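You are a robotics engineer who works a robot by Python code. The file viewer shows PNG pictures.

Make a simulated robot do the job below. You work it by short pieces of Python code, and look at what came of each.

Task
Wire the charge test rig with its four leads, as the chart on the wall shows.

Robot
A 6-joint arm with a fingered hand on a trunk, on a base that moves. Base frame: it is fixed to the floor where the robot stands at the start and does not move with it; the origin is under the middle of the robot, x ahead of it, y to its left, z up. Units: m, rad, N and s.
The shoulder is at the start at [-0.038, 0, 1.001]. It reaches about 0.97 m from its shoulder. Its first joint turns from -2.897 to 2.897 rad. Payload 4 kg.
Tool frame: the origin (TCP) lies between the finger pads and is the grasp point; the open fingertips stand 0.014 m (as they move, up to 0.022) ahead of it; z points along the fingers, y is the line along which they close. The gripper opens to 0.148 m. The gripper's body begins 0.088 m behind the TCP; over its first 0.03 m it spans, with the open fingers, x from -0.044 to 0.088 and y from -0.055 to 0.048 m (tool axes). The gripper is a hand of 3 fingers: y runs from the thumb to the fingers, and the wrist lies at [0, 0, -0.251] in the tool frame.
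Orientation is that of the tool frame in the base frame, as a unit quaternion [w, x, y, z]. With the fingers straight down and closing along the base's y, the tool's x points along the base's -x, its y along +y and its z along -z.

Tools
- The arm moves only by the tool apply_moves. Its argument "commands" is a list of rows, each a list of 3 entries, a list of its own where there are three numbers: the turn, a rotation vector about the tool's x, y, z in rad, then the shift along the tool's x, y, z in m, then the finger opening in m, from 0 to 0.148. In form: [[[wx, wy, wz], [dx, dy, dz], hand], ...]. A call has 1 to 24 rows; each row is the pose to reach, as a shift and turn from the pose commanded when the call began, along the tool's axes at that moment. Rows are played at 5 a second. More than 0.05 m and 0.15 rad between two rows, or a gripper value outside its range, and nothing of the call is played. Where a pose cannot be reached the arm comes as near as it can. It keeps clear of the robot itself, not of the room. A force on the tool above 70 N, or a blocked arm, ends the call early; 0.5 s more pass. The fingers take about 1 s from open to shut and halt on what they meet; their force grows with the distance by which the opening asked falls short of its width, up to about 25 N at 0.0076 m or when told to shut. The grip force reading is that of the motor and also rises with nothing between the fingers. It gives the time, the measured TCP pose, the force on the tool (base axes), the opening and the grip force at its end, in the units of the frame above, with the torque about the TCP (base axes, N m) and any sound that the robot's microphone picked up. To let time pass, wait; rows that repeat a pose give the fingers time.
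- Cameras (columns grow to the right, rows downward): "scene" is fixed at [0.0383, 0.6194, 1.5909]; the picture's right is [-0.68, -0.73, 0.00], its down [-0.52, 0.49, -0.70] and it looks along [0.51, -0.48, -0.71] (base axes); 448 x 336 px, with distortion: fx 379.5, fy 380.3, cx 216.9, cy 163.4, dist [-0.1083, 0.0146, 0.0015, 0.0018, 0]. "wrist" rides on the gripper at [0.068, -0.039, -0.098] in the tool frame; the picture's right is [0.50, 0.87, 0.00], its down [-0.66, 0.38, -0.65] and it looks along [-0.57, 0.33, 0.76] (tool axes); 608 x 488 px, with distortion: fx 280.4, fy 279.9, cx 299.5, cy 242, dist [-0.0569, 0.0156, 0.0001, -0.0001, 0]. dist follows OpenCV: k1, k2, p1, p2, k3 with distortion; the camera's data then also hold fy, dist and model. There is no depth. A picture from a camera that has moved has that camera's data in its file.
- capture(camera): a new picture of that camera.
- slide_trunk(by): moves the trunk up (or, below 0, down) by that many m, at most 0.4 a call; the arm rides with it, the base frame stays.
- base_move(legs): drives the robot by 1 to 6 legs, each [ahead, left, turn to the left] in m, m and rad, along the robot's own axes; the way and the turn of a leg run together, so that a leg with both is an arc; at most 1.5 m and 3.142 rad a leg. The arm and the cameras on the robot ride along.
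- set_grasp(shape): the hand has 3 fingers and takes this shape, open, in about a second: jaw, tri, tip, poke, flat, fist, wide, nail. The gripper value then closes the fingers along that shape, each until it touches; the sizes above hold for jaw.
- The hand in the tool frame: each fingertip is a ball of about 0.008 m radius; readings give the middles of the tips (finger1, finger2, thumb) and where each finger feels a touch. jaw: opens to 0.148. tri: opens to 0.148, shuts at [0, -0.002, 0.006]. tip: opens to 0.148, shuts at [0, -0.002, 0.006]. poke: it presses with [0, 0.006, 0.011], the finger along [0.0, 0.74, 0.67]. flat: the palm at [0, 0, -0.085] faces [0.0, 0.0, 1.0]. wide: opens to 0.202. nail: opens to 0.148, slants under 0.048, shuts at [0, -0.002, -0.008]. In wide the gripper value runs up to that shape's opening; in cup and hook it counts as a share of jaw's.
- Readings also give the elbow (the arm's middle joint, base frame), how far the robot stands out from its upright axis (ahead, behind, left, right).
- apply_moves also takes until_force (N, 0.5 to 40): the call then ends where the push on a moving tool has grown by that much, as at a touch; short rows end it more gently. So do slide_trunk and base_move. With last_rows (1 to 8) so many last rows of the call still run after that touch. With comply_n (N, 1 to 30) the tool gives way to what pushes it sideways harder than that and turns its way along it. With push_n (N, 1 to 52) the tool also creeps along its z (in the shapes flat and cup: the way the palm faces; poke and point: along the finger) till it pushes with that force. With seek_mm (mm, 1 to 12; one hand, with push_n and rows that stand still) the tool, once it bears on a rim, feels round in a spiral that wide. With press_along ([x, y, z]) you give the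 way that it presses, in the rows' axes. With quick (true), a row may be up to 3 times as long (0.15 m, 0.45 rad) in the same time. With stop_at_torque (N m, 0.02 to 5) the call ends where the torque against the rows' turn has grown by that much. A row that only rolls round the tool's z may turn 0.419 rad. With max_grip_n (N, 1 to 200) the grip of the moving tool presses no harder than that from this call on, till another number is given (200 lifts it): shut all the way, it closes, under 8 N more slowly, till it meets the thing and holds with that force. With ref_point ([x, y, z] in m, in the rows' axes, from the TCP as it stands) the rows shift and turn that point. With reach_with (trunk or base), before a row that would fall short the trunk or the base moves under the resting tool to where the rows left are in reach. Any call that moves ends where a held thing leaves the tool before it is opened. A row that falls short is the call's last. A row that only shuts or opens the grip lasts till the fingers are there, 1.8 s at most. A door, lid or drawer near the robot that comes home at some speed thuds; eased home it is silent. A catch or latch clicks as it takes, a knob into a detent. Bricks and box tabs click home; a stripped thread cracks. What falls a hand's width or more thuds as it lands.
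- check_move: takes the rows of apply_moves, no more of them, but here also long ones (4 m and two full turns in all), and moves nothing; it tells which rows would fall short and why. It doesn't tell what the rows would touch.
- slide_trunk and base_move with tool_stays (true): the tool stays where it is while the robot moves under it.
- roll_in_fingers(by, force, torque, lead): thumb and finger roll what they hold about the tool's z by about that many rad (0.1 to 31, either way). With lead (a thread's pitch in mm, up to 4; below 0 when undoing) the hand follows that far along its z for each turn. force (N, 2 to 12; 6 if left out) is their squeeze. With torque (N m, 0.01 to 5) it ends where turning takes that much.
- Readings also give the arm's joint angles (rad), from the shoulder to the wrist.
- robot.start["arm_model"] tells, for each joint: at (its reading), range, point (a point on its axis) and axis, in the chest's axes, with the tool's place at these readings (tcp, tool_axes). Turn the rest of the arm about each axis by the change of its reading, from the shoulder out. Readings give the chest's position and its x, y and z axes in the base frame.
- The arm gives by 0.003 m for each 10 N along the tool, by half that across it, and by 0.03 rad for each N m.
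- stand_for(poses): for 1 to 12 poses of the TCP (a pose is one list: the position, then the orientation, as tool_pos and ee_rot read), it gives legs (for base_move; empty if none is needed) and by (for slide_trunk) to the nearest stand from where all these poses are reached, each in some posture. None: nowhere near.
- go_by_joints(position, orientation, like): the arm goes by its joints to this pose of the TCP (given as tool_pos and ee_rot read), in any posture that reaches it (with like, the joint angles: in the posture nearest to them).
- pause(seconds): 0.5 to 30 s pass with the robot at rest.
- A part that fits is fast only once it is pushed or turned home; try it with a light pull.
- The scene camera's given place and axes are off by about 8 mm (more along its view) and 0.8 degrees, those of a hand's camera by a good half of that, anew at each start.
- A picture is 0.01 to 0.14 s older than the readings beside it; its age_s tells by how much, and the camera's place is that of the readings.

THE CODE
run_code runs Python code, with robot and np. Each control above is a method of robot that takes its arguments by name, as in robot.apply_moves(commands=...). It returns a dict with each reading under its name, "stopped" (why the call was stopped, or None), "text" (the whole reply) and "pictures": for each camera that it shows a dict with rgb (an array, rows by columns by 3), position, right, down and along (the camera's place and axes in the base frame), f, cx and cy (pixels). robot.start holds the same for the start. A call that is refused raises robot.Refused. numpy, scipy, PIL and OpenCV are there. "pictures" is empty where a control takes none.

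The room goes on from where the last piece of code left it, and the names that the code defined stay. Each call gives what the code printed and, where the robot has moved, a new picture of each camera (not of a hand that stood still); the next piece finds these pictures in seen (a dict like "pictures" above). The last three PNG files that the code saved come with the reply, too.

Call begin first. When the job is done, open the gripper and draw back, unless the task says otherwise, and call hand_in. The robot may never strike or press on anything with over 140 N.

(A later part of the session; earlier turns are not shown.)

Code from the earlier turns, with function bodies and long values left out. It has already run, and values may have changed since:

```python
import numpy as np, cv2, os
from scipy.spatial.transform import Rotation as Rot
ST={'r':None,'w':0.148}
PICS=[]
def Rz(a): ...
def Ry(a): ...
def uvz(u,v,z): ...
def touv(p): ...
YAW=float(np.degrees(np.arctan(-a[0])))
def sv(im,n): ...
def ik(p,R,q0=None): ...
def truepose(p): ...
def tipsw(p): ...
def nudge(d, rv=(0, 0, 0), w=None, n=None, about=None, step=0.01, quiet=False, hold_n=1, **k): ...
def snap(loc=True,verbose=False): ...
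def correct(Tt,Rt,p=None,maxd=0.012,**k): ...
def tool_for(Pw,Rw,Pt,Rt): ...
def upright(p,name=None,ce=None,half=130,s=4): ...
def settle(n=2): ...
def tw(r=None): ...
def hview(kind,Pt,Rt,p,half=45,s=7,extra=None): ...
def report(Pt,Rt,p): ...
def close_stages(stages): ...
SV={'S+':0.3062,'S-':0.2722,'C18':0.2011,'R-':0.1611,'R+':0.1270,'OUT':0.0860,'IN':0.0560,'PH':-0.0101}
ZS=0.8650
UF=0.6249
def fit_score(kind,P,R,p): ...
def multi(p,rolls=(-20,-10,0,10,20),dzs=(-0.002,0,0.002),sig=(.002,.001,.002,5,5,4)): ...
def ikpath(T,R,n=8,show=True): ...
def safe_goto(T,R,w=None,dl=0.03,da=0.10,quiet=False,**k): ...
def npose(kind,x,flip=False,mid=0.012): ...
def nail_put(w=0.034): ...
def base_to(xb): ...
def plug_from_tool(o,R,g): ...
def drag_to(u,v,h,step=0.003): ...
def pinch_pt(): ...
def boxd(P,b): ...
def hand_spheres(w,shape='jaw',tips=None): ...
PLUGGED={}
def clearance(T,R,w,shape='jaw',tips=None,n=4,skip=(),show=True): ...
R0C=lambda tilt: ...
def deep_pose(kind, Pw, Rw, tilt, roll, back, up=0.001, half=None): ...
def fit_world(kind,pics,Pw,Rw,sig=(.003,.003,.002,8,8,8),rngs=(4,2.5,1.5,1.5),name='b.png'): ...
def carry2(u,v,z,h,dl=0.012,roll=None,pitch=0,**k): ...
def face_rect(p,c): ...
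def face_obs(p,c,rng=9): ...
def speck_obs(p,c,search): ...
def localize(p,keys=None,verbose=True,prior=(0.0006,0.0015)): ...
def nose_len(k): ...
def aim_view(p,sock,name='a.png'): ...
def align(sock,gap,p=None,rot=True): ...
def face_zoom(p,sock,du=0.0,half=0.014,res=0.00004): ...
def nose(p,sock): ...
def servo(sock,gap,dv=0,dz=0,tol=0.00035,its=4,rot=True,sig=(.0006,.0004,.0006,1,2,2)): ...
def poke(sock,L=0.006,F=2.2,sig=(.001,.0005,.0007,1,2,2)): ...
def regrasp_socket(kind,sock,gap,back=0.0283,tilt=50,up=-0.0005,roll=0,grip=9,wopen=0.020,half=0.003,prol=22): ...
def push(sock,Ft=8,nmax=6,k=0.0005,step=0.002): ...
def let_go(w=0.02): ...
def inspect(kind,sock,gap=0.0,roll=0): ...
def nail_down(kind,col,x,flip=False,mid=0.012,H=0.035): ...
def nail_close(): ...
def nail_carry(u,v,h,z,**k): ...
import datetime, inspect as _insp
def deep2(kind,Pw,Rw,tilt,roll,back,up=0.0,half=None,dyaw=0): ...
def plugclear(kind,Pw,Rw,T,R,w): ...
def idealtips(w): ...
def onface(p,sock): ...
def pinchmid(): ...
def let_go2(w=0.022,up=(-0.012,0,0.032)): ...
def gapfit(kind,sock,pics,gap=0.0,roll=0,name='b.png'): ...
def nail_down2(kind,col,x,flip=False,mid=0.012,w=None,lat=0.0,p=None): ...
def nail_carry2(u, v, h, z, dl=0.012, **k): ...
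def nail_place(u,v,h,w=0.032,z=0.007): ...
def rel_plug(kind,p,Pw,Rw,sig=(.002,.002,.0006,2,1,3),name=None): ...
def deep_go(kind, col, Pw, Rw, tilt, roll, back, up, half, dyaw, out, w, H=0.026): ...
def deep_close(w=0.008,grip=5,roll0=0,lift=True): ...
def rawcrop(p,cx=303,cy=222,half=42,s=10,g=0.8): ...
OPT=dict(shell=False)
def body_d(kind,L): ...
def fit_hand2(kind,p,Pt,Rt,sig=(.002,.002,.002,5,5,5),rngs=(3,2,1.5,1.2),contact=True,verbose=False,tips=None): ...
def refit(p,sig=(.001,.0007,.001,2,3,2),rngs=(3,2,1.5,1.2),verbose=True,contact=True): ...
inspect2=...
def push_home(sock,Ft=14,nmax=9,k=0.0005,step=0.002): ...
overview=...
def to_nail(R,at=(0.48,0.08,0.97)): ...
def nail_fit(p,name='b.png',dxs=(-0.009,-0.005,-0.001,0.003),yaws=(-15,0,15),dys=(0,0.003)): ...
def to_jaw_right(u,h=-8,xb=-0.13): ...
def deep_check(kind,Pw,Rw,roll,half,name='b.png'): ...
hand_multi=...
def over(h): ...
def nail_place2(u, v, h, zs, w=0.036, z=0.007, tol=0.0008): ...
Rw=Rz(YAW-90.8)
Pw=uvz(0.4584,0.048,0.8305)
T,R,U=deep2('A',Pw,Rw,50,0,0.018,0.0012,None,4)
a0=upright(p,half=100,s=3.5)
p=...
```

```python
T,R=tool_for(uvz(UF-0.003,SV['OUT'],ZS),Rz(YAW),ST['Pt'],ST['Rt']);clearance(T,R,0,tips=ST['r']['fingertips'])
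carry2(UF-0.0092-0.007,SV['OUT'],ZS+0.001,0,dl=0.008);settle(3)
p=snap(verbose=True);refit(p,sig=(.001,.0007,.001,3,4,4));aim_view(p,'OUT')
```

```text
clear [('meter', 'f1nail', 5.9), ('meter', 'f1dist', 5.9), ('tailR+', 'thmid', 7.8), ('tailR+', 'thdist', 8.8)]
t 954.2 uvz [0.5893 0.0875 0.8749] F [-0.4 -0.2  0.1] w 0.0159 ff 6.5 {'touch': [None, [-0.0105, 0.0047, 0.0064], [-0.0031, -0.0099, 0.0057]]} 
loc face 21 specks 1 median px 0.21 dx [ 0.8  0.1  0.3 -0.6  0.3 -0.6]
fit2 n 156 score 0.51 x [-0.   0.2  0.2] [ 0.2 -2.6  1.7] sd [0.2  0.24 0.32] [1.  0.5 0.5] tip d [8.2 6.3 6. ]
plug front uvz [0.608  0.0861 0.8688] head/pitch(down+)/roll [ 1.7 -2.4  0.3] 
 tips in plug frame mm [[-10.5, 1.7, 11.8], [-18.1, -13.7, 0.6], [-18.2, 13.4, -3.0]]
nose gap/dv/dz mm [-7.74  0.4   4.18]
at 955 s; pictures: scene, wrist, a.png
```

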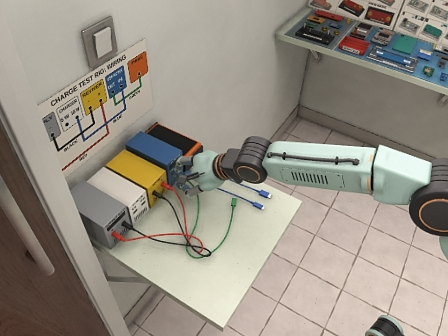

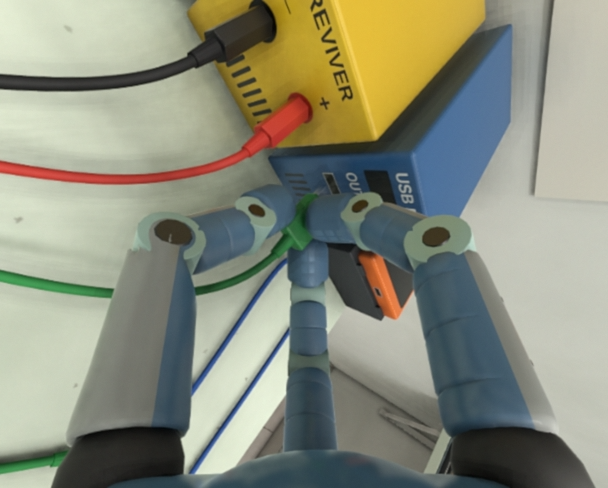

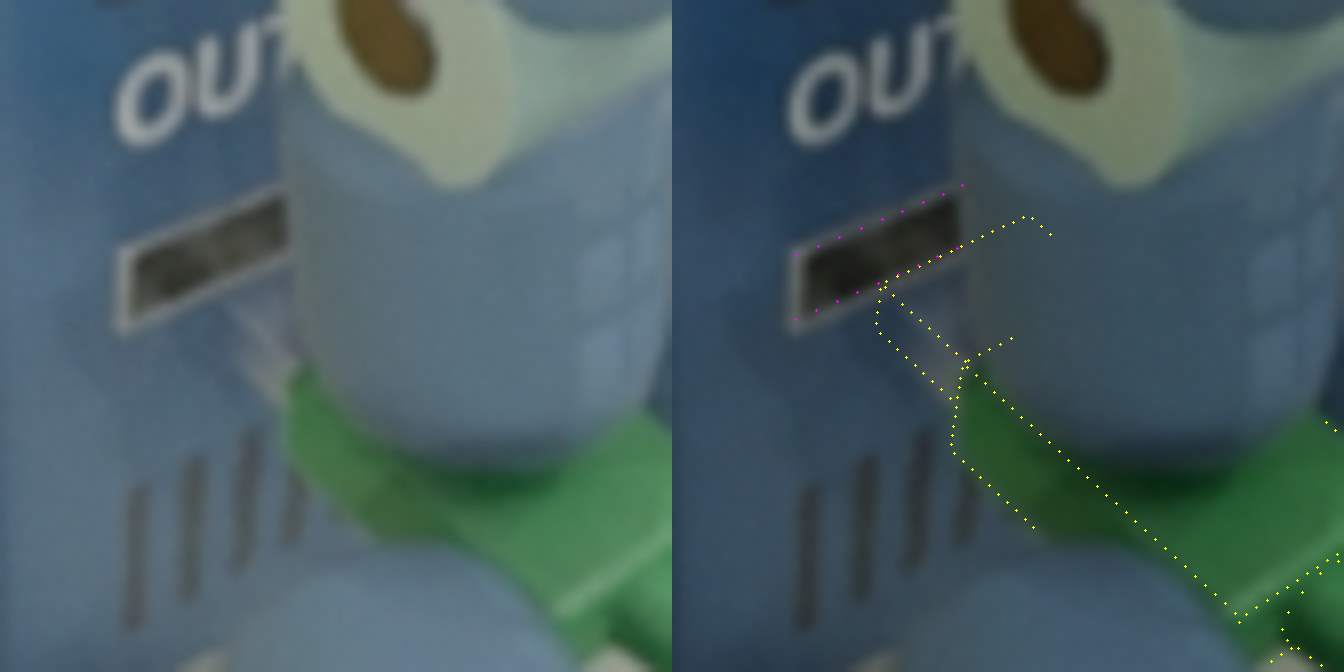

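```python
OPT['shell']=False
for q in PICS[-3:]:
    P_,R_,s=fit_hand2('A',q,ST['Pt'],ST['Rt'],sig=(.001,.001,.001,4,4,4),verbose=True);print('  nose in tool',np.round((P_+R_[:,0]*0.0092)*1000,1))
refit(p,sig=(.001,.001,.001,4,4,4))
p=servo('OUT',0.0025,0.0,0.0002)
p,e=poke('OUT',0.0055,F=2.0);aim_view(p,'OUT')
```

```text
fit2 n 117 score 0.63 x [-0.1 -0.1  0. ] [-0.8  0.2 -0.8] sd [0.19 0.27 0.36] [1.  0.8 0.6] tip d [8.2 6.3 6. ]
  nose in tool [ 9.3  7.9 23.9]
fit2 n 115 score 0.59 x [ 0.  -0.1 -0. ] [-0.8  0.4 -0.7] sd [0.19 0.27 0.36] [1.1 0.8 0.6] tip d [8.3 6.2 6.1]
  nose in tool [ 9.3  7.9 24.1]
fit2 n 118 score 0.59 x [-0.   0.   0.1] [-0.3 -0.1 -0.3] sd [0.19 0.27 0.36] [1.  0.8 0.6] tip d [8.1 6.3 6. ]
  nose in tool [ 9.7  7.7 23.8]
fit2 n 118 score 0.59 x [-0.   0.   0.1] [-0.3 -0.1 -0.3] sd [0.19 0.27 0.36] [1.  0.8 0.6] tip d [8.1 6.3 6. ]
plug front uvz [0.6079 0.0861 0.8689] head/pitch(down+)/roll [ 1.4 -2.5 -0. ] 
 tips in plug frame mm [[-10.5, 1.7, 11.8], [-18.0, -13.7, 0.4], [-18.2, 13.4, -3.0]]
servo its 4 nose mm [-2.05 -0.01 -0.37] angles [ 1.  -0.  -0.4]
poke stopped True F [-1.5  0.4 -0.4] ff 5.7 nose mm [-0.08 -0.45  0.96] angles [ 1.3 -0.9 -0.3]
nose gap/dv/dz mm [-0.08 -0.45  0.96]
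at 961 s; pictures: scene, wrist, a.png
```

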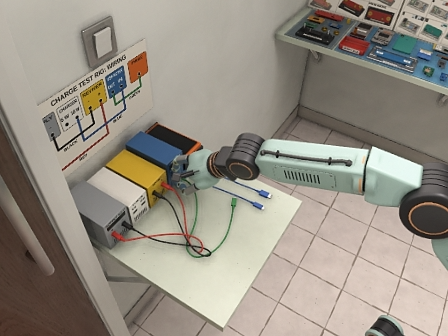

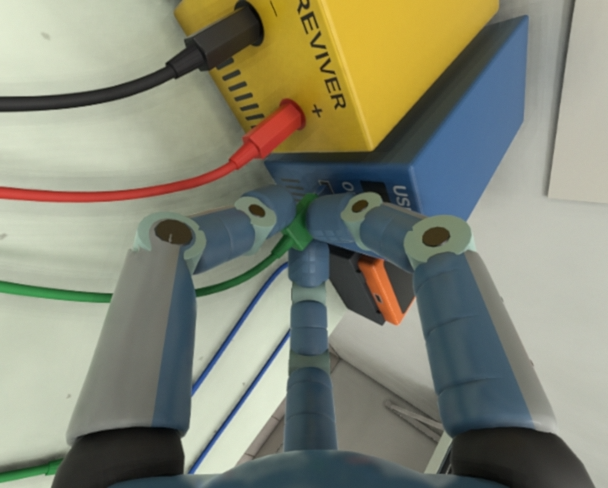

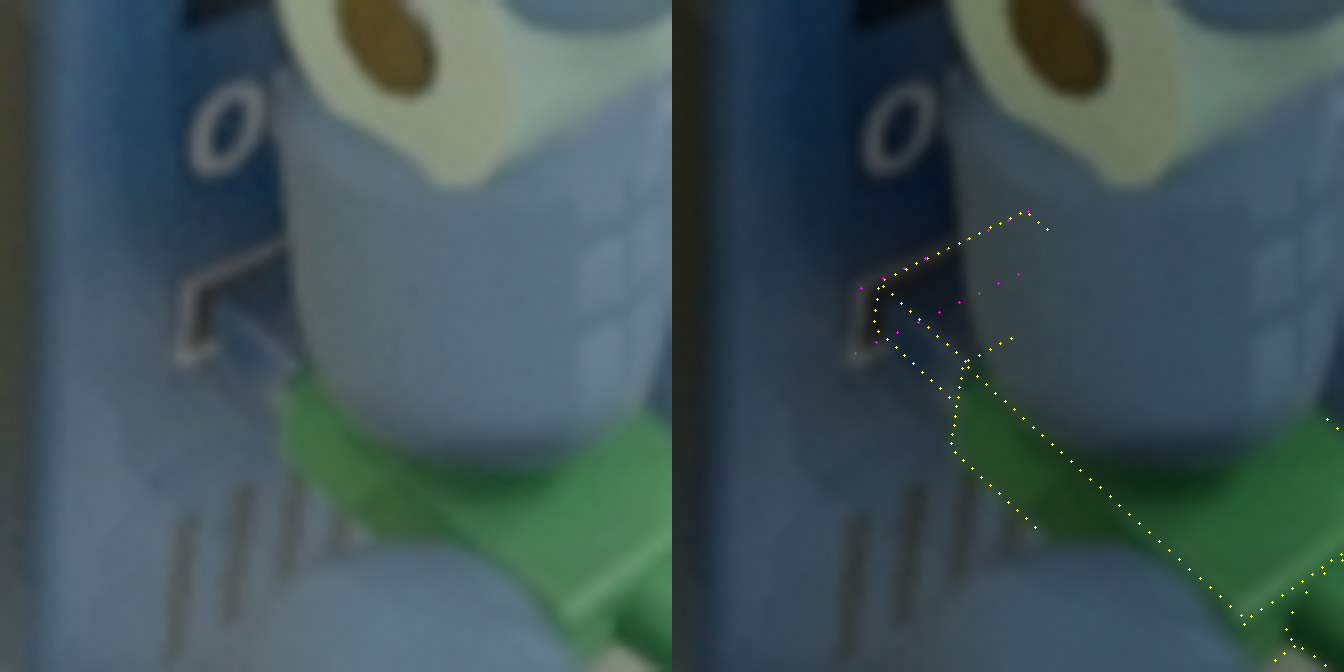

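```python
def creep(sock,dv=0.0,dz=0.0,n=14,Fmax=2.6,goal=0.0022,sig=(.0005,.0004,.0005,1,1.5,1.5),tol=0.0004):
    p=snap();refit(p,sig=sig,verbose=False)
    for i in range(n):
        e,N,Rw,o=nose(p,sock);F=touv(ST['r'].get('mean force',ST['r']['wrist_force'])) if i==0 else F
        lat=np.array([dv-e[1],dz-e[2]]);big=np.abs(lat).max()>tol
        if e[0]>goal: print('in');return p,True
        if e[0]>0.0006: d=np.array([0.0009,F[1]*0.0004,F[2]*0.0004])
        elif F[0]<-1.0 and big: d=np.array([-0.0012,0,0])
        elif F[0]<-Fmax: print('blocked');return p,False
        elif big: d=np.array([np.clip(-0.0008-e[0],-0.0006,0.0012),lat[0]*0.8,lat[1]*0.8])
        else: d=np.array([0.0008,lat[0]*0.5,lat[1]*0.5])
        r=nudge(d,n=1,hold_n=3,quiet=True);F=touv(r['mean force']);p=snap();refit(p,sig=sig,verbose=False);e,N,Rw,o=nose(p,sock)
        print('d',np.round(d*1000,1),'F',np.round(F,1),'nose',np.round(e*1000,2),np.round(Rot.from_matrix(Rz(YAW).T@Rw).as_euler('ZYX',degrees=True),1))
        if F[0]<-5: return p,e[0]>0.001
    return p,nose(p,sock)[0][0]>goal
nudge((-0.0015,0,0),n=1,hold_n=2,quiet=True)
p,ok=creep('OUT');aim_view(p,'OUT')
```

```text
d [-0.1  0.6 -0.8] F [-0.4  0.3 -0.2] nose [-1.28 -0.23 -0.24] [ 1.  -0.7 -0.4]
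d [0.8 0.1 0.1] F [-0.2 -0.   0.3] nose [-0.65 -0.06  0.41] [ 0.3 -2.2 -0.8]
d [-0.2  0.  -0.3] F [-0.1 -0.1  0.1] nose [-0.68  0.04  0.68] [ 0.5 -2.7 -1.2]
d [-0.1 -0.  -0.5] F [-0.5  0.1  0.1] nose [-0.29 -0.17  0.71] [ 1.5 -2.6 -1.4]
d [-0.5  0.1 -0.6] F [-0.2  0.1  1. ] nose [-0.98  0.07  0.63] [ 0.4 -4.1 -1.1]
d [ 0.2 -0.1 -0.5] F [-0.2  0.2  1. ] nose [-0.99 -0.53  0.42] [-0.  -6.1 -1.3]
d [ 0.2  0.4 -0.3] F [-0.4  0.4 -0.2] nose [-0.83  0.71 -0.77] [ 1.8 -4.  -1.3]
d [ 0.  -0.6  0.6] F [ 0.2 -0.2 -0.1] nose [-0.83  1.02 -0.44] [ 2.5 -2.7 -1.7]
d [ 0.  -0.8  0.3] F [-0.7  0.3  0.6] nose [-0.31 -0.25  0.53] [ 3.3 -3.4 -1.8]
d [-0.5  0.2 -0.4] F [ 0.1 -0.2  0.8] nose [-1.02  0.49 -0.54] [ 2.5 -4.8 -2. ]
d [ 0.2 -0.4  0.4] F [ 0.  -0.4 -0.1] nose [-0.54  1.24 -0.8 ] [ 4.3 -2.9 -1.6]
d [-0.3 -1.   0.6] F [-0.1  0.4 -0.1] nose [-1.04 -0.25 -0.39] [ 4.3 -2.  -1.3]
d [0.8 0.1 0.2] F [-0.4  0.2  0.3] nose [-0.12 -0.5   0.7 ] [ 3.6 -2.6 -0.7]
d [-0.6  0.4 -0.6] F [-0.2  0.2  0.6] nose [-0.12 -0.47  0.66] [ 3.8 -3.  -0.4]
nose gap/dv/dz mm [-0.12 -0.47  0.66]
at 976 s; pictures: scene, wrist, a.png
```

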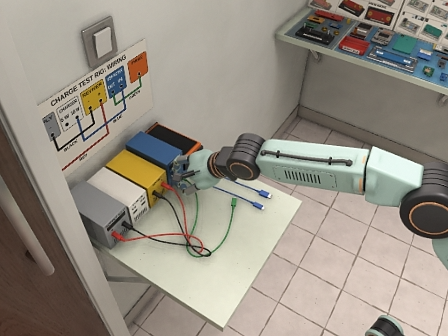

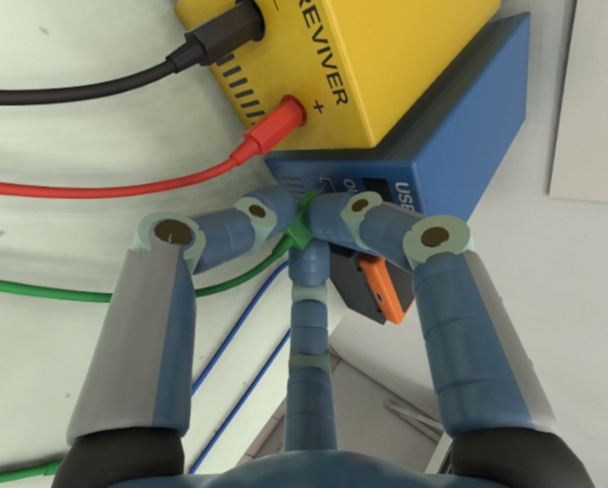

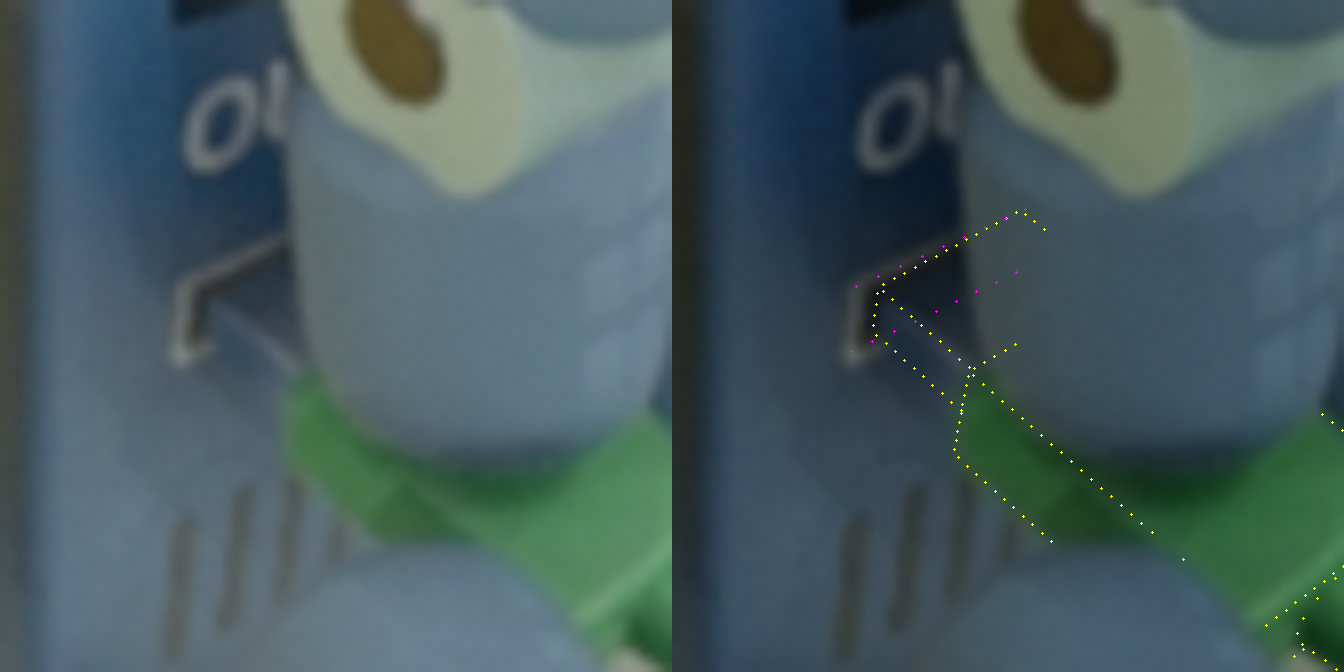

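```python
nudge((-0.0015,0.0005,0.0005),n=1,hold_n=2,quiet=True)
p=servo('OUT',0.002,0.0004,0.0011,its=2,sig=(.001,.001,.001,3,3,3))
p,ok=creep('OUT',0.0004,0.0011,n=9,tol=0.0006);aim_view(p,'OUT')
```

```text
servo its 2 nose mm [-2.2   0.8   1.25] angles [-0.2 -0.2 -0.1]
d [ 0.8 -0.2 -0.1] F [ 0.2 -0.3 -0.4] nose [-1.58 -0.21  1.11] [-0.6  0.2 -0.2]
d [ 0.8  0.5 -0. ] F [0.  0.2 0.2] nose [-0.94  0.31  1.12] [-1.   0.5 -0.4]
d [ 0.8  0.  -0. ] F [-0.7 -0.2 -0.2] nose [-0.3   0.35  0.88] [-2.1  0.7 -0.8]
d [0.8 0.  0.1] F [-0.2 -0.2  0. ] nose [-0.33  0.24  0.79] [-2.2  0.9 -0.9]
d [0.8 0.1 0.2] F [-1.1  0.2 -0.2] nose [0.43 0.12 1.34] [-1.7  1.5 -0.7]
d [ 0.8  0.1 -0.1] F [-2.5  0.3  0.2] nose [0.93 0.02 1.31] [-1.3  2.1 -0.4]
d [0.9 0.1 0.1] F [-4.1  0.5 -0.1] nose [ 1.69 -0.07  1.4 ] [-1.7  3.5 -0.4]
d [ 0.9  0.2 -0. ] F [-5.9 -0.  -0.3] nose [ 2.13 -0.1   0.98] [-2.4  3.9 -0.3]
nose gap/dv/dz mm [ 2.13 -0.1   0.98]
at 986 s; pictures: scene, wrist, a.png
```

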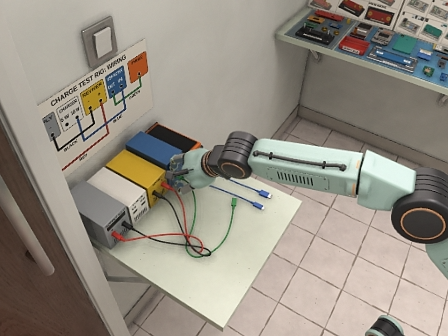

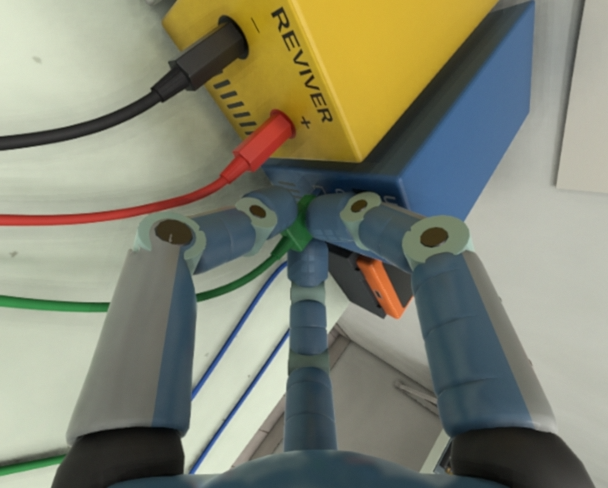

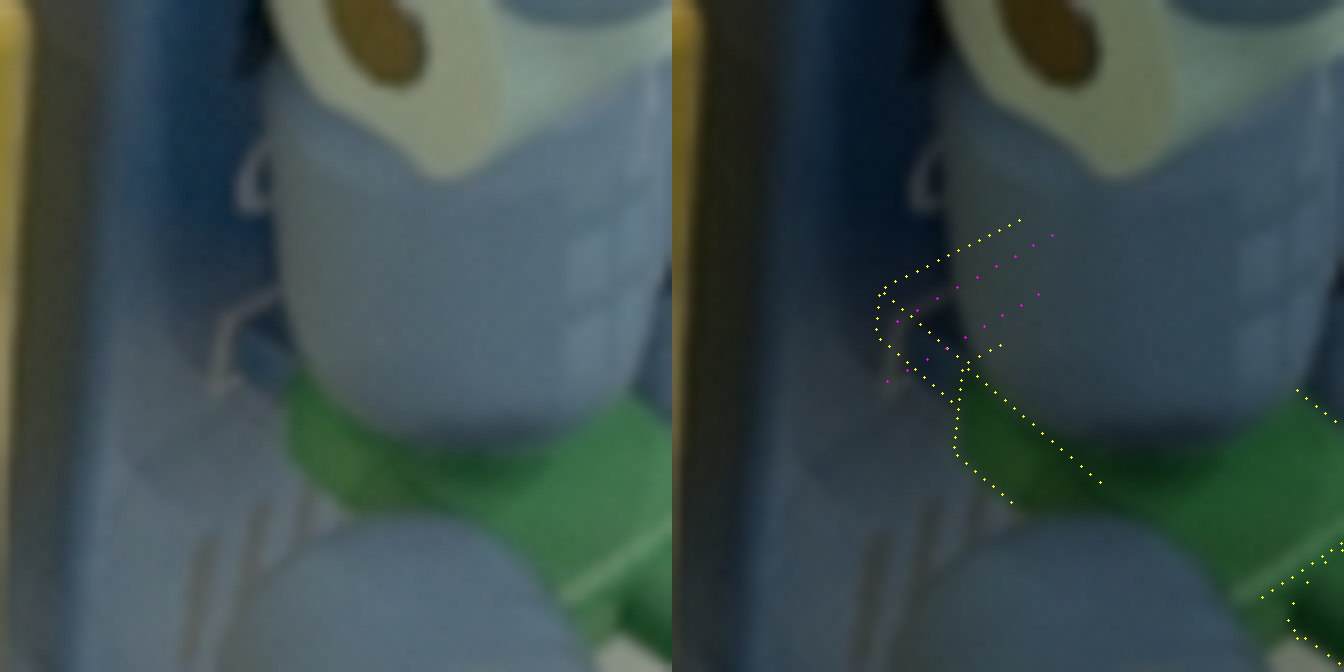

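```python
def drive(sock,Ft=9,n=7,sig=(.001,.0005,.0006,1.5,2.5,2.5),goal=None,lever=0.02):
    p=snap();refit(p,sig=sig,verbose=False);F=touv(ST['r'].get('mean force',ST['r']['wrist_force']))
    for i in range(n):
        e,N,Rw,o=nose(p,sock);a=np.radians(Rot.from_matrix(Rz(YAW).T@Rw).as_euler('ZYX',degrees=True))
        d=np.array([np.clip((Ft+F[0])*0.0005,-0.001,0.0012),np.clip(a[0]*lever*0.6+F[1]*0.0003,-.001,.001),np.clip(-a[1]*lever*0.6+F[2]*0.0003,-.001,.001)])
        r=nudge(d,n=2,hold_n=3,quiet=True);F=touv(r['mean force']);p=snap();refit(p,sig=sig,verbose=False);e,N,Rw,o=nose(p,sock)
        L=(np.array(p['tips'])-ST['Pt'])@ST['Rt']*1000;snd=[l for l in r['text'].split('\n') if 'hear' in l]
        print('d',np.round(d*1000,1),'F',np.round(F,1),'nose',np.round(e*1000,2),np.round(Rot.from_matrix(Rz(YAW).T@Rw).as_euler('ZYX',degrees=True),1),'tips',np.round(L[1:,[0,2]],1).tolist(),snd)
        if snd or (goal and e[0]>goal) or L[1:,0].mean()>-9: break
    return p
p=drive('OUT',9,6);aim_view(p,'OUT')
```

```text
d [ 1.2 -0.6 -1. ] F [-5.7  1.   0.3] nose [ 2.21 -0.53  0.12] [-1.5  2.6 -0.6] tips [[-16.8, -0.8], [-16.8, -1.8]] []
d [ 1.2 -0.  -0.5] F [-6.8  0.8  0.2] nose [ 2.74 -0.36  0.11] [-1.8  1.7 -0.9] tips [[-16.5, -0.6], [-16.7, -1.5]] []
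d [ 1.1 -0.1 -0.3] F [-6.9  0.8  0.4] nose [ 3.26 -0.44  0.03] [-0.8  1.9 -1.3] tips [[-15.2, 0.3], [-15.7, -1.6]] []
d [ 1.   0.1 -0.3] F [-7.   0.   0.1] nose [ 3.23 -0.26  0.21] [-1.9  2.6 -1.1] tips [[-15.0, -0.4], [-15.2, -1.7]] []
d [ 1.  -0.4 -0.5] F [-8.6  1.1  1.1] nose [ 3.27 -0.35 -0.  ] [-1.6  2.2 -1.3] tips [[-14.8, -0.2], [-14.9, -1.4]] []
d [ 0.2  0.  -0.1] F [-10.4   1.7   1.4] nose [ 3.46 -0.38  0.04] [-1.7  0.4 -1.3] tips [[-14.1, 0.2], [-14.5, -0.9]] []
nose gap/dv/dz mm [ 3.46 -0.38  0.04]
at 993 s; pictures: scene, wrist, a.png
```

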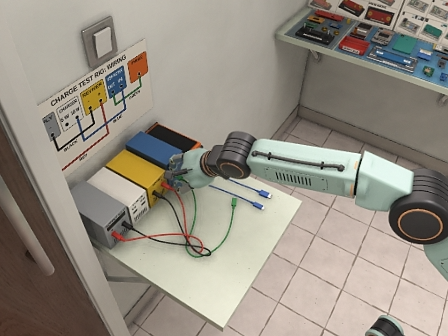

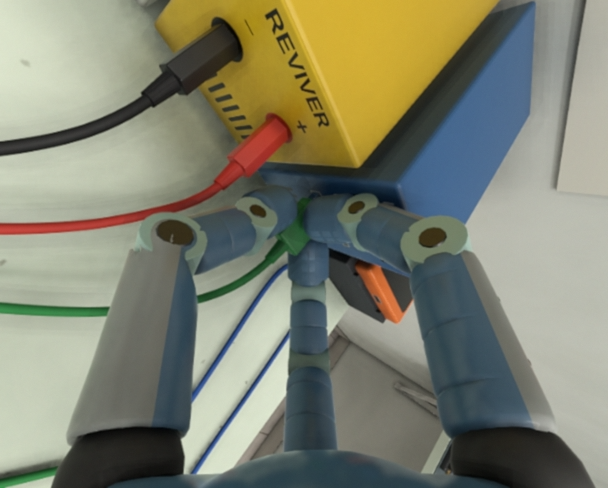

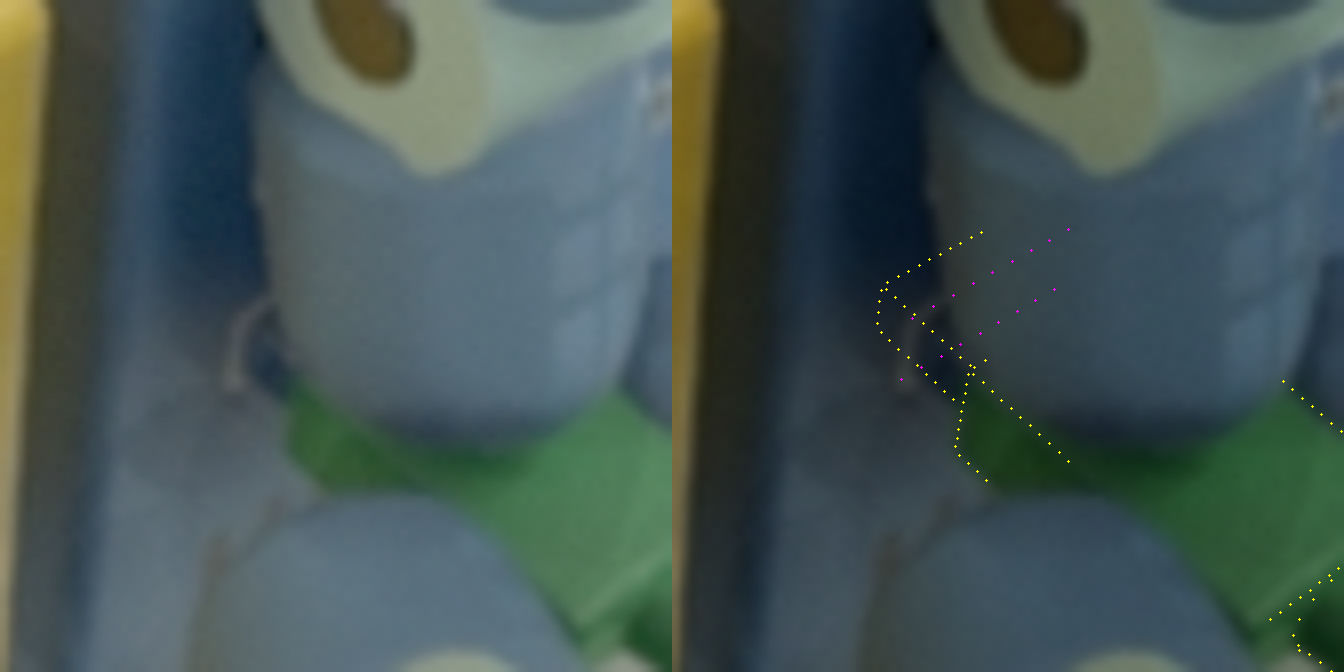

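```python
for i in range(6):
    F=touv(ST['r'].get('mean force',ST['r']['wrist_force']))
    if F[0]>0.8: break
    r=nudge((max(-0.002,(F[0]-1.2)*0.0004),F[1]*0.0003,F[2]*0.0003),n=2,hold_n=3,quiet=True);p=snap();refit(p,sig=(.001,.0005,.0006,1.5,2.5,2.5),verbose=False);e,N,Rw,o=nose(p,'OUT')
    print('F',np.round(touv(r['mean force']),1),'nose',np.round(e*1000,2),np.round(Rot.from_matrix(Rz(YAW).T@Rw).as_euler('ZYX',degrees=True),1))
    if e[0]<0.0025: break
```

```text
F [-7.8  0.2  1.2] nose [ 3.43 -0.25  0.28] [-1.9 -0.  -1. ]
F [-2.4  0.3 -0. ] nose [ 3.28 -0.05  0.44] [-1.1  1.1 -0.6]
F [ 2.4 -0.1  1.1] nose [ 3.25 -0.24  0.15] [-1.3  0.3  0.1]
at 996 s; pictures: scene, wrist
```

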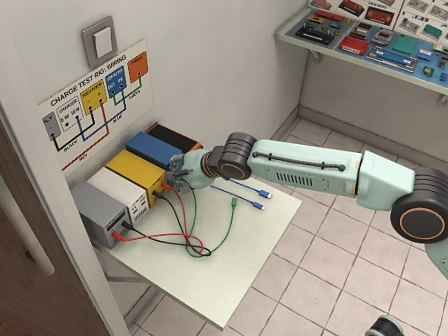

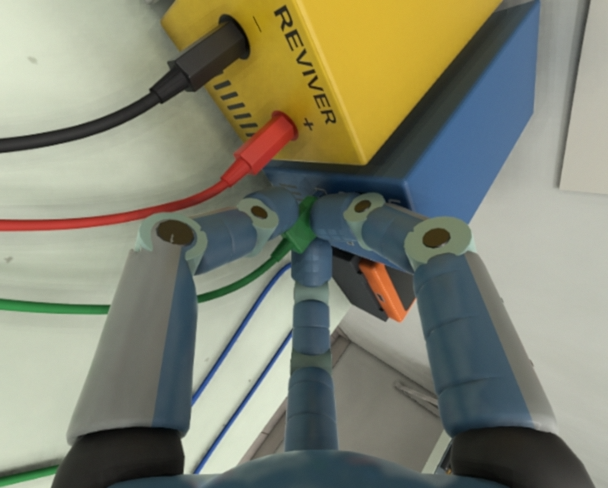

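```python
nudge((0.0006,0,-0.0003),n=1,hold_n=2)
r=nudge((-0.0008,0,0),w=0.0215,n=1,hold_n=4,max_grip_n=200)
r=nudge((-0.008,0,0.004),hold_n=0,quiet=True);r=nudge((-0.006,0,0.03),hold_n=1,quiet=True)
g=inspect2('A','OUT',0.0058,0)
```

```text
t 996.6 uvz [0.6024 0.0892 0.873 ] F [ 1.  -0.4  2.3] w 0.0153 ff 6.1 {'touch': [[0.007, 0.001, 0.0116], [-0.0103, 0.0053, 0.0061], [-0.0028, -0.0088, 0.005]]} 
t 998.5 uvz [0.6018 0.0891 0.8718] F [-2.4  0.1 -0.9] w 0.0201 ff 0.1 {'touch': [[0.0299, 0.019, -0.0034], None, None]} 
fit n 287 rms 0.39 x [-0.0001  0.0007 -0.0003  1.8224  0.2001  0.2454] sd [0.0001 0.0001 0.0001 0.8998 0.1944 0.1826]
front [0.619  0.0867 0.8647] head/pitch/roll [0.2 0.2 1.8]
gap mm 5.86
at 1007 s; pictures: scene, wrist, b.png, a.png
```

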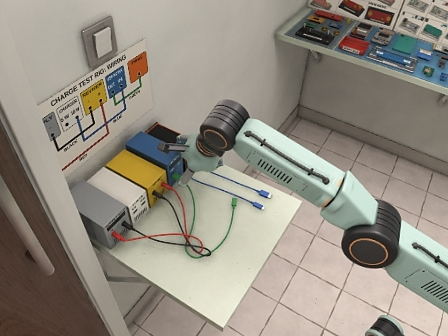

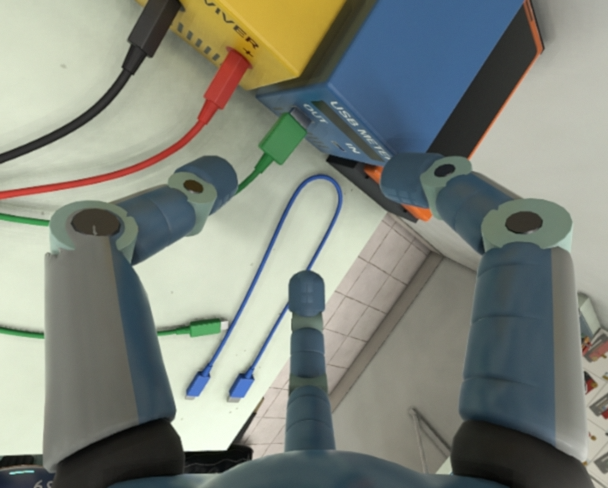

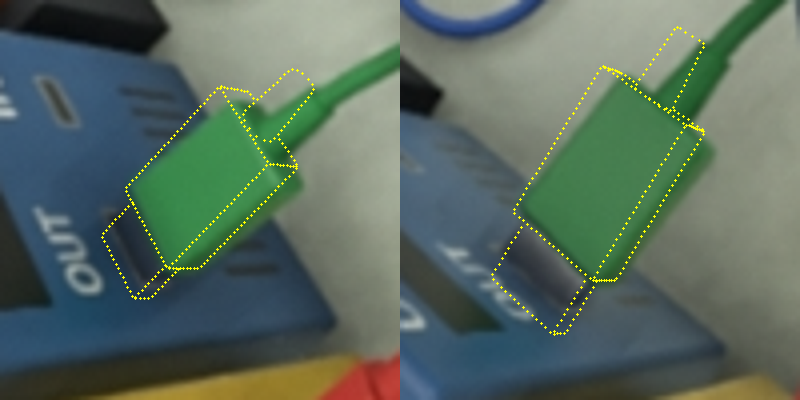

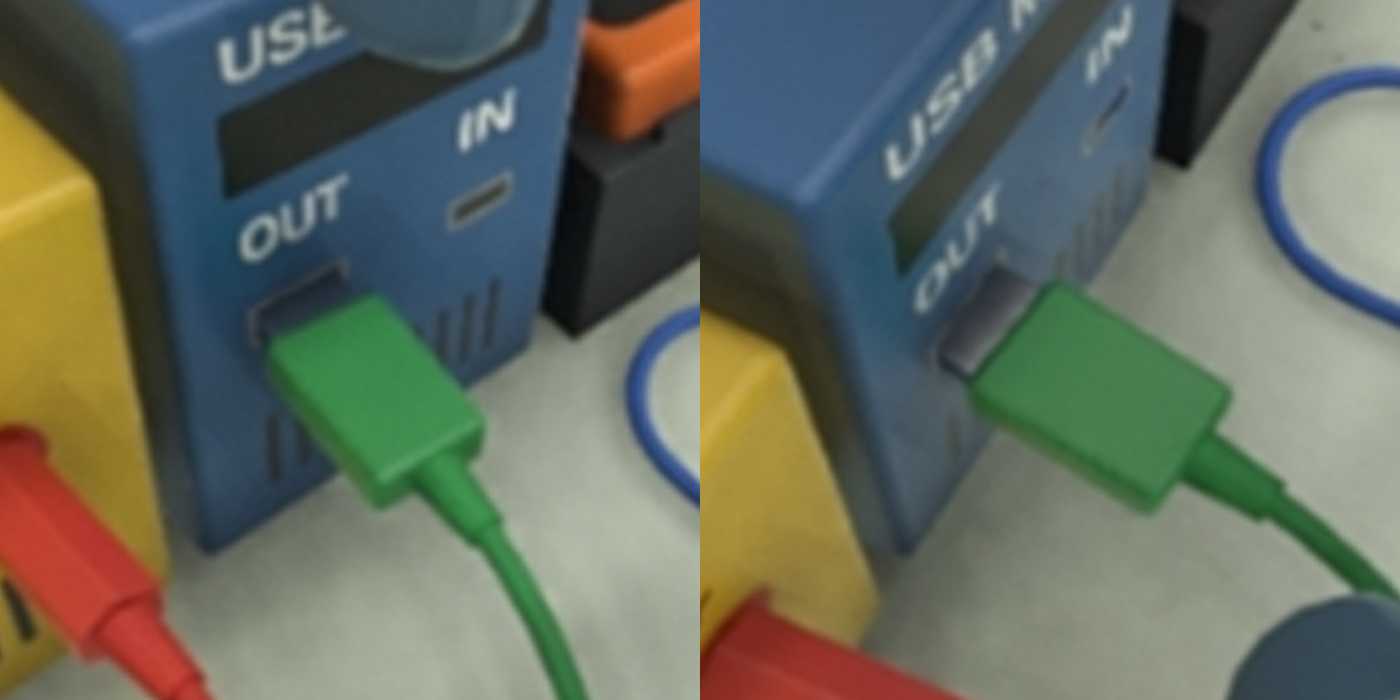

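```python
Pw,Rw=fit_world('A',PICS[-2:],uvz(UF-0.0058,SV['OUT']+0.0006,ZS-0.0005),Rz(YAW-4)@Ry(-5),sig=(.002,.002,.002,4,6,6))
print('nose',np.round((touv(Pw+Rw[:,0]*0.0092)-[UF,SV['OUT'],ZS])*1000,1),'rear',np.round((touv(Pw-Rw[:,0]*0.0233)-[UF,SV['OUT'],ZS])*1000,1))
```

```text
fit n 288 rms 0.26 x [-0.0001  0.0008  0.0011  1.8217  2.9943 -2.3272] sd [0.0001 0.0001 0.0002 1.3261 0.7704 0.3144]
front [0.6189 0.0869 0.865 ] head/pitch/roll [-6.3 -2.   2. ]
nose [ 3.2 -0.1  0.3] rear [-29.1   3.5  -0.8]
at 1007 s; pictures: b.png
```

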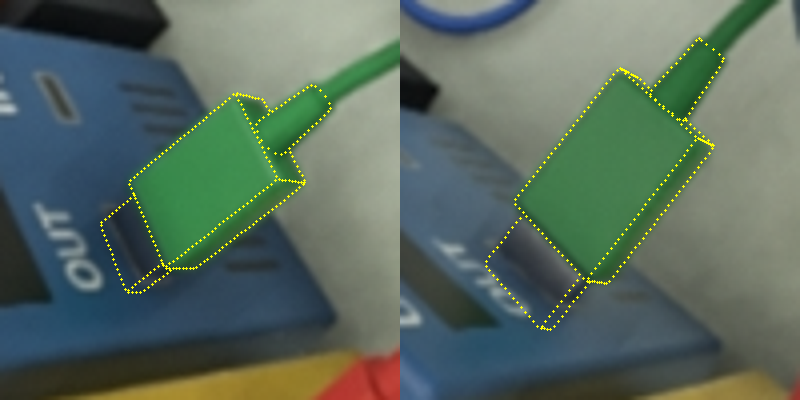

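```python
def behind(kind,sock,Pw,Rw,tilt=53,back=0.0305,up=-0.0003,wopen=0.019,wc=0.003,roll=0,dyaw=0):
    C=Pw-Rw[:,0]*0.027;Rl=Rz(YAW+dyaw);P0=C+Rl[:,0]*0.027
    T,R,U=deep_pose(kind,P0,Rl,tilt,roll,back,up,half=0.003)
    clearance(T,R,wopen,n=3)
    safe_goto(T+U*0.024+uvz(-0.006,0,0),R,wopen,quiet=True,dl=0.015);settle(4)
    correct(T+U*0.012+uvz(-0.003,0,0),R,maxd=0.02,quiet=True)
    correct(T+uvz(-0.001,0,0),R,maxd=0.02,quiet=True,step=0.002)
    p=snap()
    if np.linalg.norm(truepose(p)[0]-T-uvz(-0.001,0,0))>0.0009: correct(T+uvz(-0.001,0,0),R,p,quiet=True)
    r=nudge((0,0,0),w=wc,n=1,hold_n=5,max_grip_n=6);p=snap();o,Rr=truepose(p)
    ST['g']=dict(kind=kind,top='back');ST['Pt'],ST['Rt']=Rr.T@(Pw-o),Rr.T@Rw
    im=refit(p,sig=(.001,.001,.001,2,4,4));sv(np.ascontiguousarray(im),'b.png');return p
p=behind('A','OUT',Pw,Rw)
sv(upright(p,half=90,s=4),'a.png')
```

```text
clear [('tailR+', 'thdist', 9.9), ('plugR+', 'thdist', 13.6), ('plugR+', 'thnail', 13.8)]
corr mm [  1.5   0.7 -13.5] deg [-0.1 -0.   0.1]
corr mm [  1.3   0.6 -11. ] deg [-0.1 -0.   0.1]
corr mm [-0.1  0.9  0.3] deg [-0.1 -0.   0.1]
t 1017.1 uvz [0.5857 0.0896 0.8706] F [-0.4 -0.1  0.2] w 0.0073 ff 3.5 {'touch': [[0.0052, 0.0063, 0.0114], [-0.0058, 0.0077, 0.0136], None]} 
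fit2 n 90 score 0.59 x [-0.3 -0.   0.5] [-1.4  0.4  2. ] sd [0.57 0.4  0.62] [0.9 1.7 1.1] tip d [7.2 6.9 8.2]
plug front uvz [0.6187 0.0874 0.8653] head/pitch(down+)/roll [-4.3 -1.6  0.5] 
 tips in plug frame mm [[-23.8, 0.9, 10.9], [-30.2, -8.9, -1.7], [-31.5, 8.8, -0.9]]
at 1017 s; pictures: scene, wrist, b.png, a.png
```

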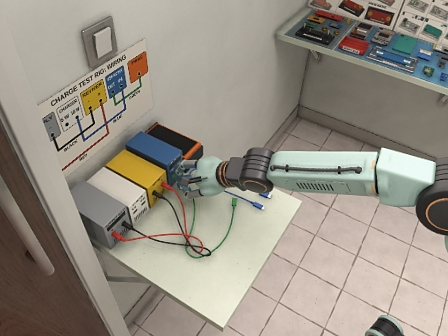

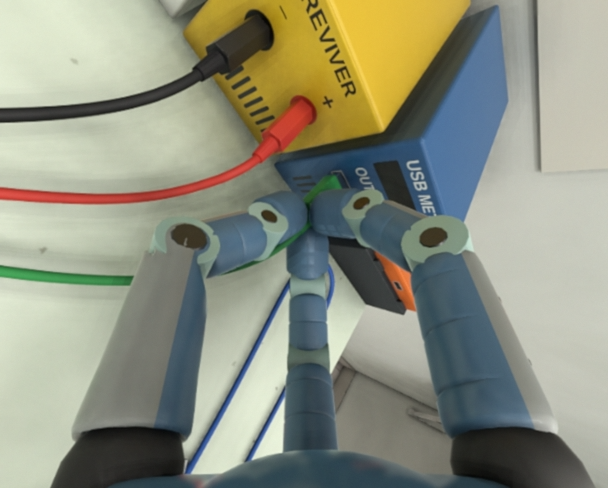

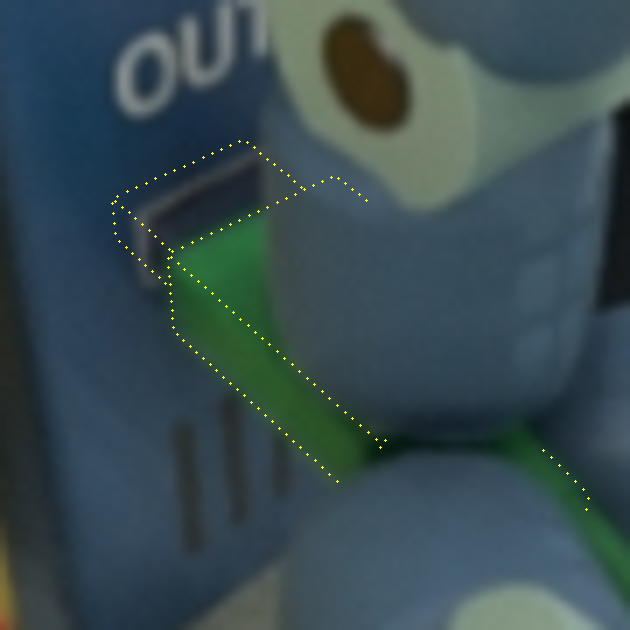

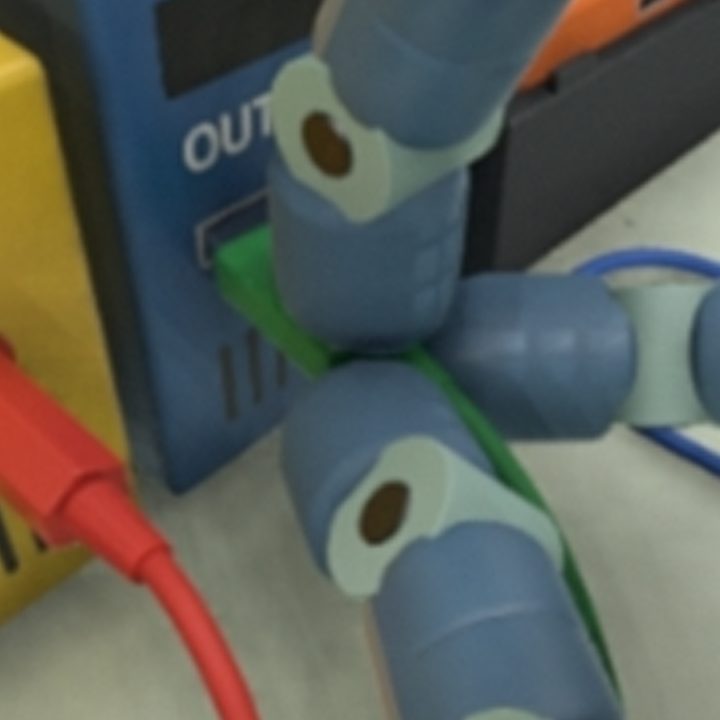

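```python
def push_axis(sock,Ft=15,nmax=10,dz=-0.0004,step=0.0018,first=0.001):
    heard=False;n_after=0;p=snap();F=np.zeros(3)
    for i in range(nmax):
        t=tipsw(p);m=(t[1]+t[2])/2-[UF,SV[sock],ZS+dz]
        d=np.array([np.clip((Ft+F[0])*0.0005,-step,step if i>1 else first),np.clip(-0.6*m[1]+F[1]*0.0002,-.0012,.0012),np.clip(-0.6*m[2]+F[2]*0.0002,-.0012,.0012)])
        r=nudge(d,n=3,hold_n=3,quiet=True);F=touv(r.get('mean force',r['wrist_force']));p=snap();t=tipsw(p);m=(t[1]+t[2])/2-[UF,SV[sock],ZS]
        refit(p,sig=(.002,.0007,.0007,1.5,2.5,2.5),verbose=False);e,N,Rw,o=nose(p,sock)
        snd=[l for l in r['text'].split('\n') if 'hear' in l]
        print('d',np.round(d*1000,1),'F',np.round(F,1),'mid',np.round(m*1000,1),'gap',round(np.linalg.norm(t[1]-t[2])*1000,1),'nose',np.round(e*1000,1),np.round(Rot.from_matrix(Rz(YAW).T@Rw).as_euler('ZYX',degrees=True),1),snd)
        if heard: n_after+=1
        heard|=bool(snd)
        if r['stopped'] or n_after>=1 and F[0]<-(Ft-3.5) or m[0]>-0.0255: break
    return p,heard
p,heard=push_axis('OUT');sv(upright(p,half=90,s=4),'a.png')
```

```text
d [ 1.  -1.2  0.9] F [-0.6 -0.2 -0.2] mid [-36.8   2.5  -0.8] gap 17.8 nose [2.6 1.  1. ] [-2.4 -0.6  0.6] []
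d [ 1.  -1.2  0.2] F [-3.2 -0.7  0.3] mid [-36.2   1.3   0.8] gap 14.3 nose [2.5 1.  1.1] [-0.6  0.4  1. ] []
d [ 1.8 -0.9 -0.6] F [-4.6  0.2  1.2] mid [-35.9  -0.1   0.6] gap 14.3 nose [2.8 0.7 0.5] [0.7 0.7 1.4] []
d [ 1.8  0.1 -0.4] F [-7.1 -0.5  1.1] mid [-35.1   0.7  -0.8] gap 14.6 nose [3.2 0.8 0.3] [-0.9 -0.8  1.5] []
d [ 1.8 -0.5  0.4] F [-10.3   0.3   0.5] mid [-33.6   0.3  -0.3] gap 14.6 nose [4.1 0.9 0.7] [-0.6 -1.1  1.8] []
d [ 1.8 -0.1  0.1] F [-8.1  0.6  1.2] mid [-31.2   0.2  -0.4] gap 14.6 nose [6.4 0.9 0.9] [-0.4 -1.5  1.9] []
d [ 1.8 -0.   0.2] F [-8.2  0.7  1.2] mid [-29.9   0.1  -0.2] gap 14.6 nose [7.7 1.1 1.4] [ 0.2 -2.   2.1] ['heard: snap']
d [1.8 0.1 0.1] F [-10.8   0.3   1.3] mid [-29.5  -0.4  -0. ] gap 14.6 nose [7.9 1.2 1.4] [ 1.1 -2.   2.3] []
d [1.8 0.3 0. ] F [-16.1  -0.7   1.1] mid [-29.9   0.2  -0.2] gap 15.6 nose [7.8 1.4 1.5] [ 1.6 -1.7  2.6] []
at 1029 s; pictures: scene, wrist, a.png
```

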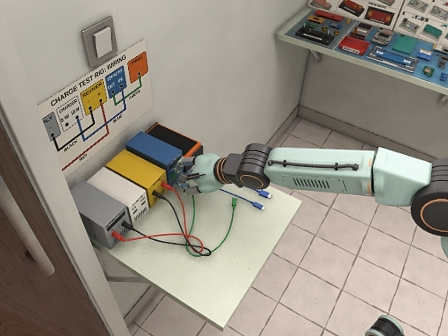

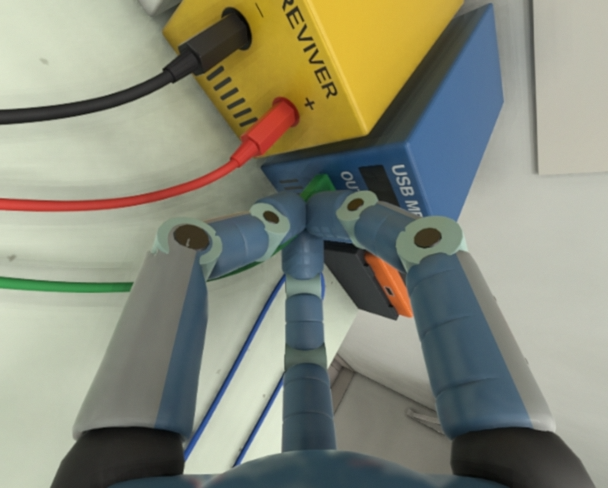

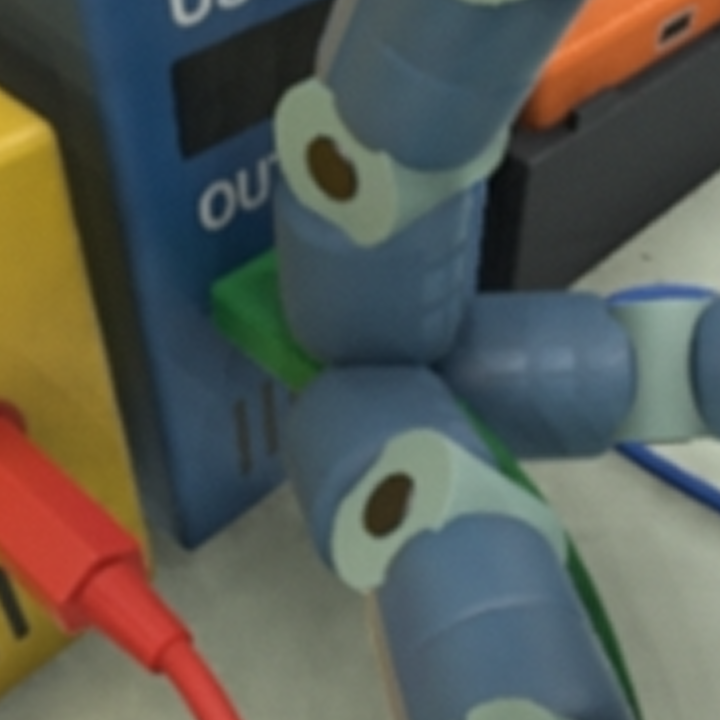

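```python
let_go();g=inspect2('A','OUT',0.0004,0);PLUGGED['OUT']='A'
base_to(-0.07)
pa=overview(u=0.46,v=0.10)
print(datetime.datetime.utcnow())
```

```text
t 1031.2 uvz [0.5916 0.0873 0.8712] F [ 0.2 -0.5  0.2] w 0.0206 ff 0.1 {} 
fit n 287 rms 0.27 x [-0.      0.0001  0.      0.5788 -0.0117 -0.0727] sd [0.0001 0.     0.0001 0.7831 0.1834 0.1398]
front [0.6245 0.0861 0.865 ] head/pitch/roll [-0.1 -0.   0.6]
gap mm 0.41
base [-0.2056, 0.0005, 0.002] None
Traceback (most recent call last):
  File "code164", line 3, in <module>
    pa=overview(u=0.46,v=0.10)
  File "code126", line 18, in overview
    safe_goto(uvz(u,v,1.0),RC(-10,15,'f1'),0.148,dl=0.03,quiet=True);settle(4);pa=snap(verbose=True)
    ~~~~~~~~~^^^^^^^^^^^^^^^^^^^^^^^^^^^^^^^^^^^^^^^^^^^^^^^^^^^^^^^
  File "code49", line 9, in safe_goto
    if 'every row' not in c: raise RuntimeError(c)
                             ^^^^^^^^^^^^^^^^^^^^^
RuntimeError: would fall short: row 3, 4 (row 3: joint 3 at its end (1 is at the shoulder); short by 0.031 m and 0.052 rad; another posture of the arm reaches the last pose; with reach_with the robot looks for a place from which the rows are in reach)
at 1040 s; pictures: scene, wrist, b.png, a.png
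```

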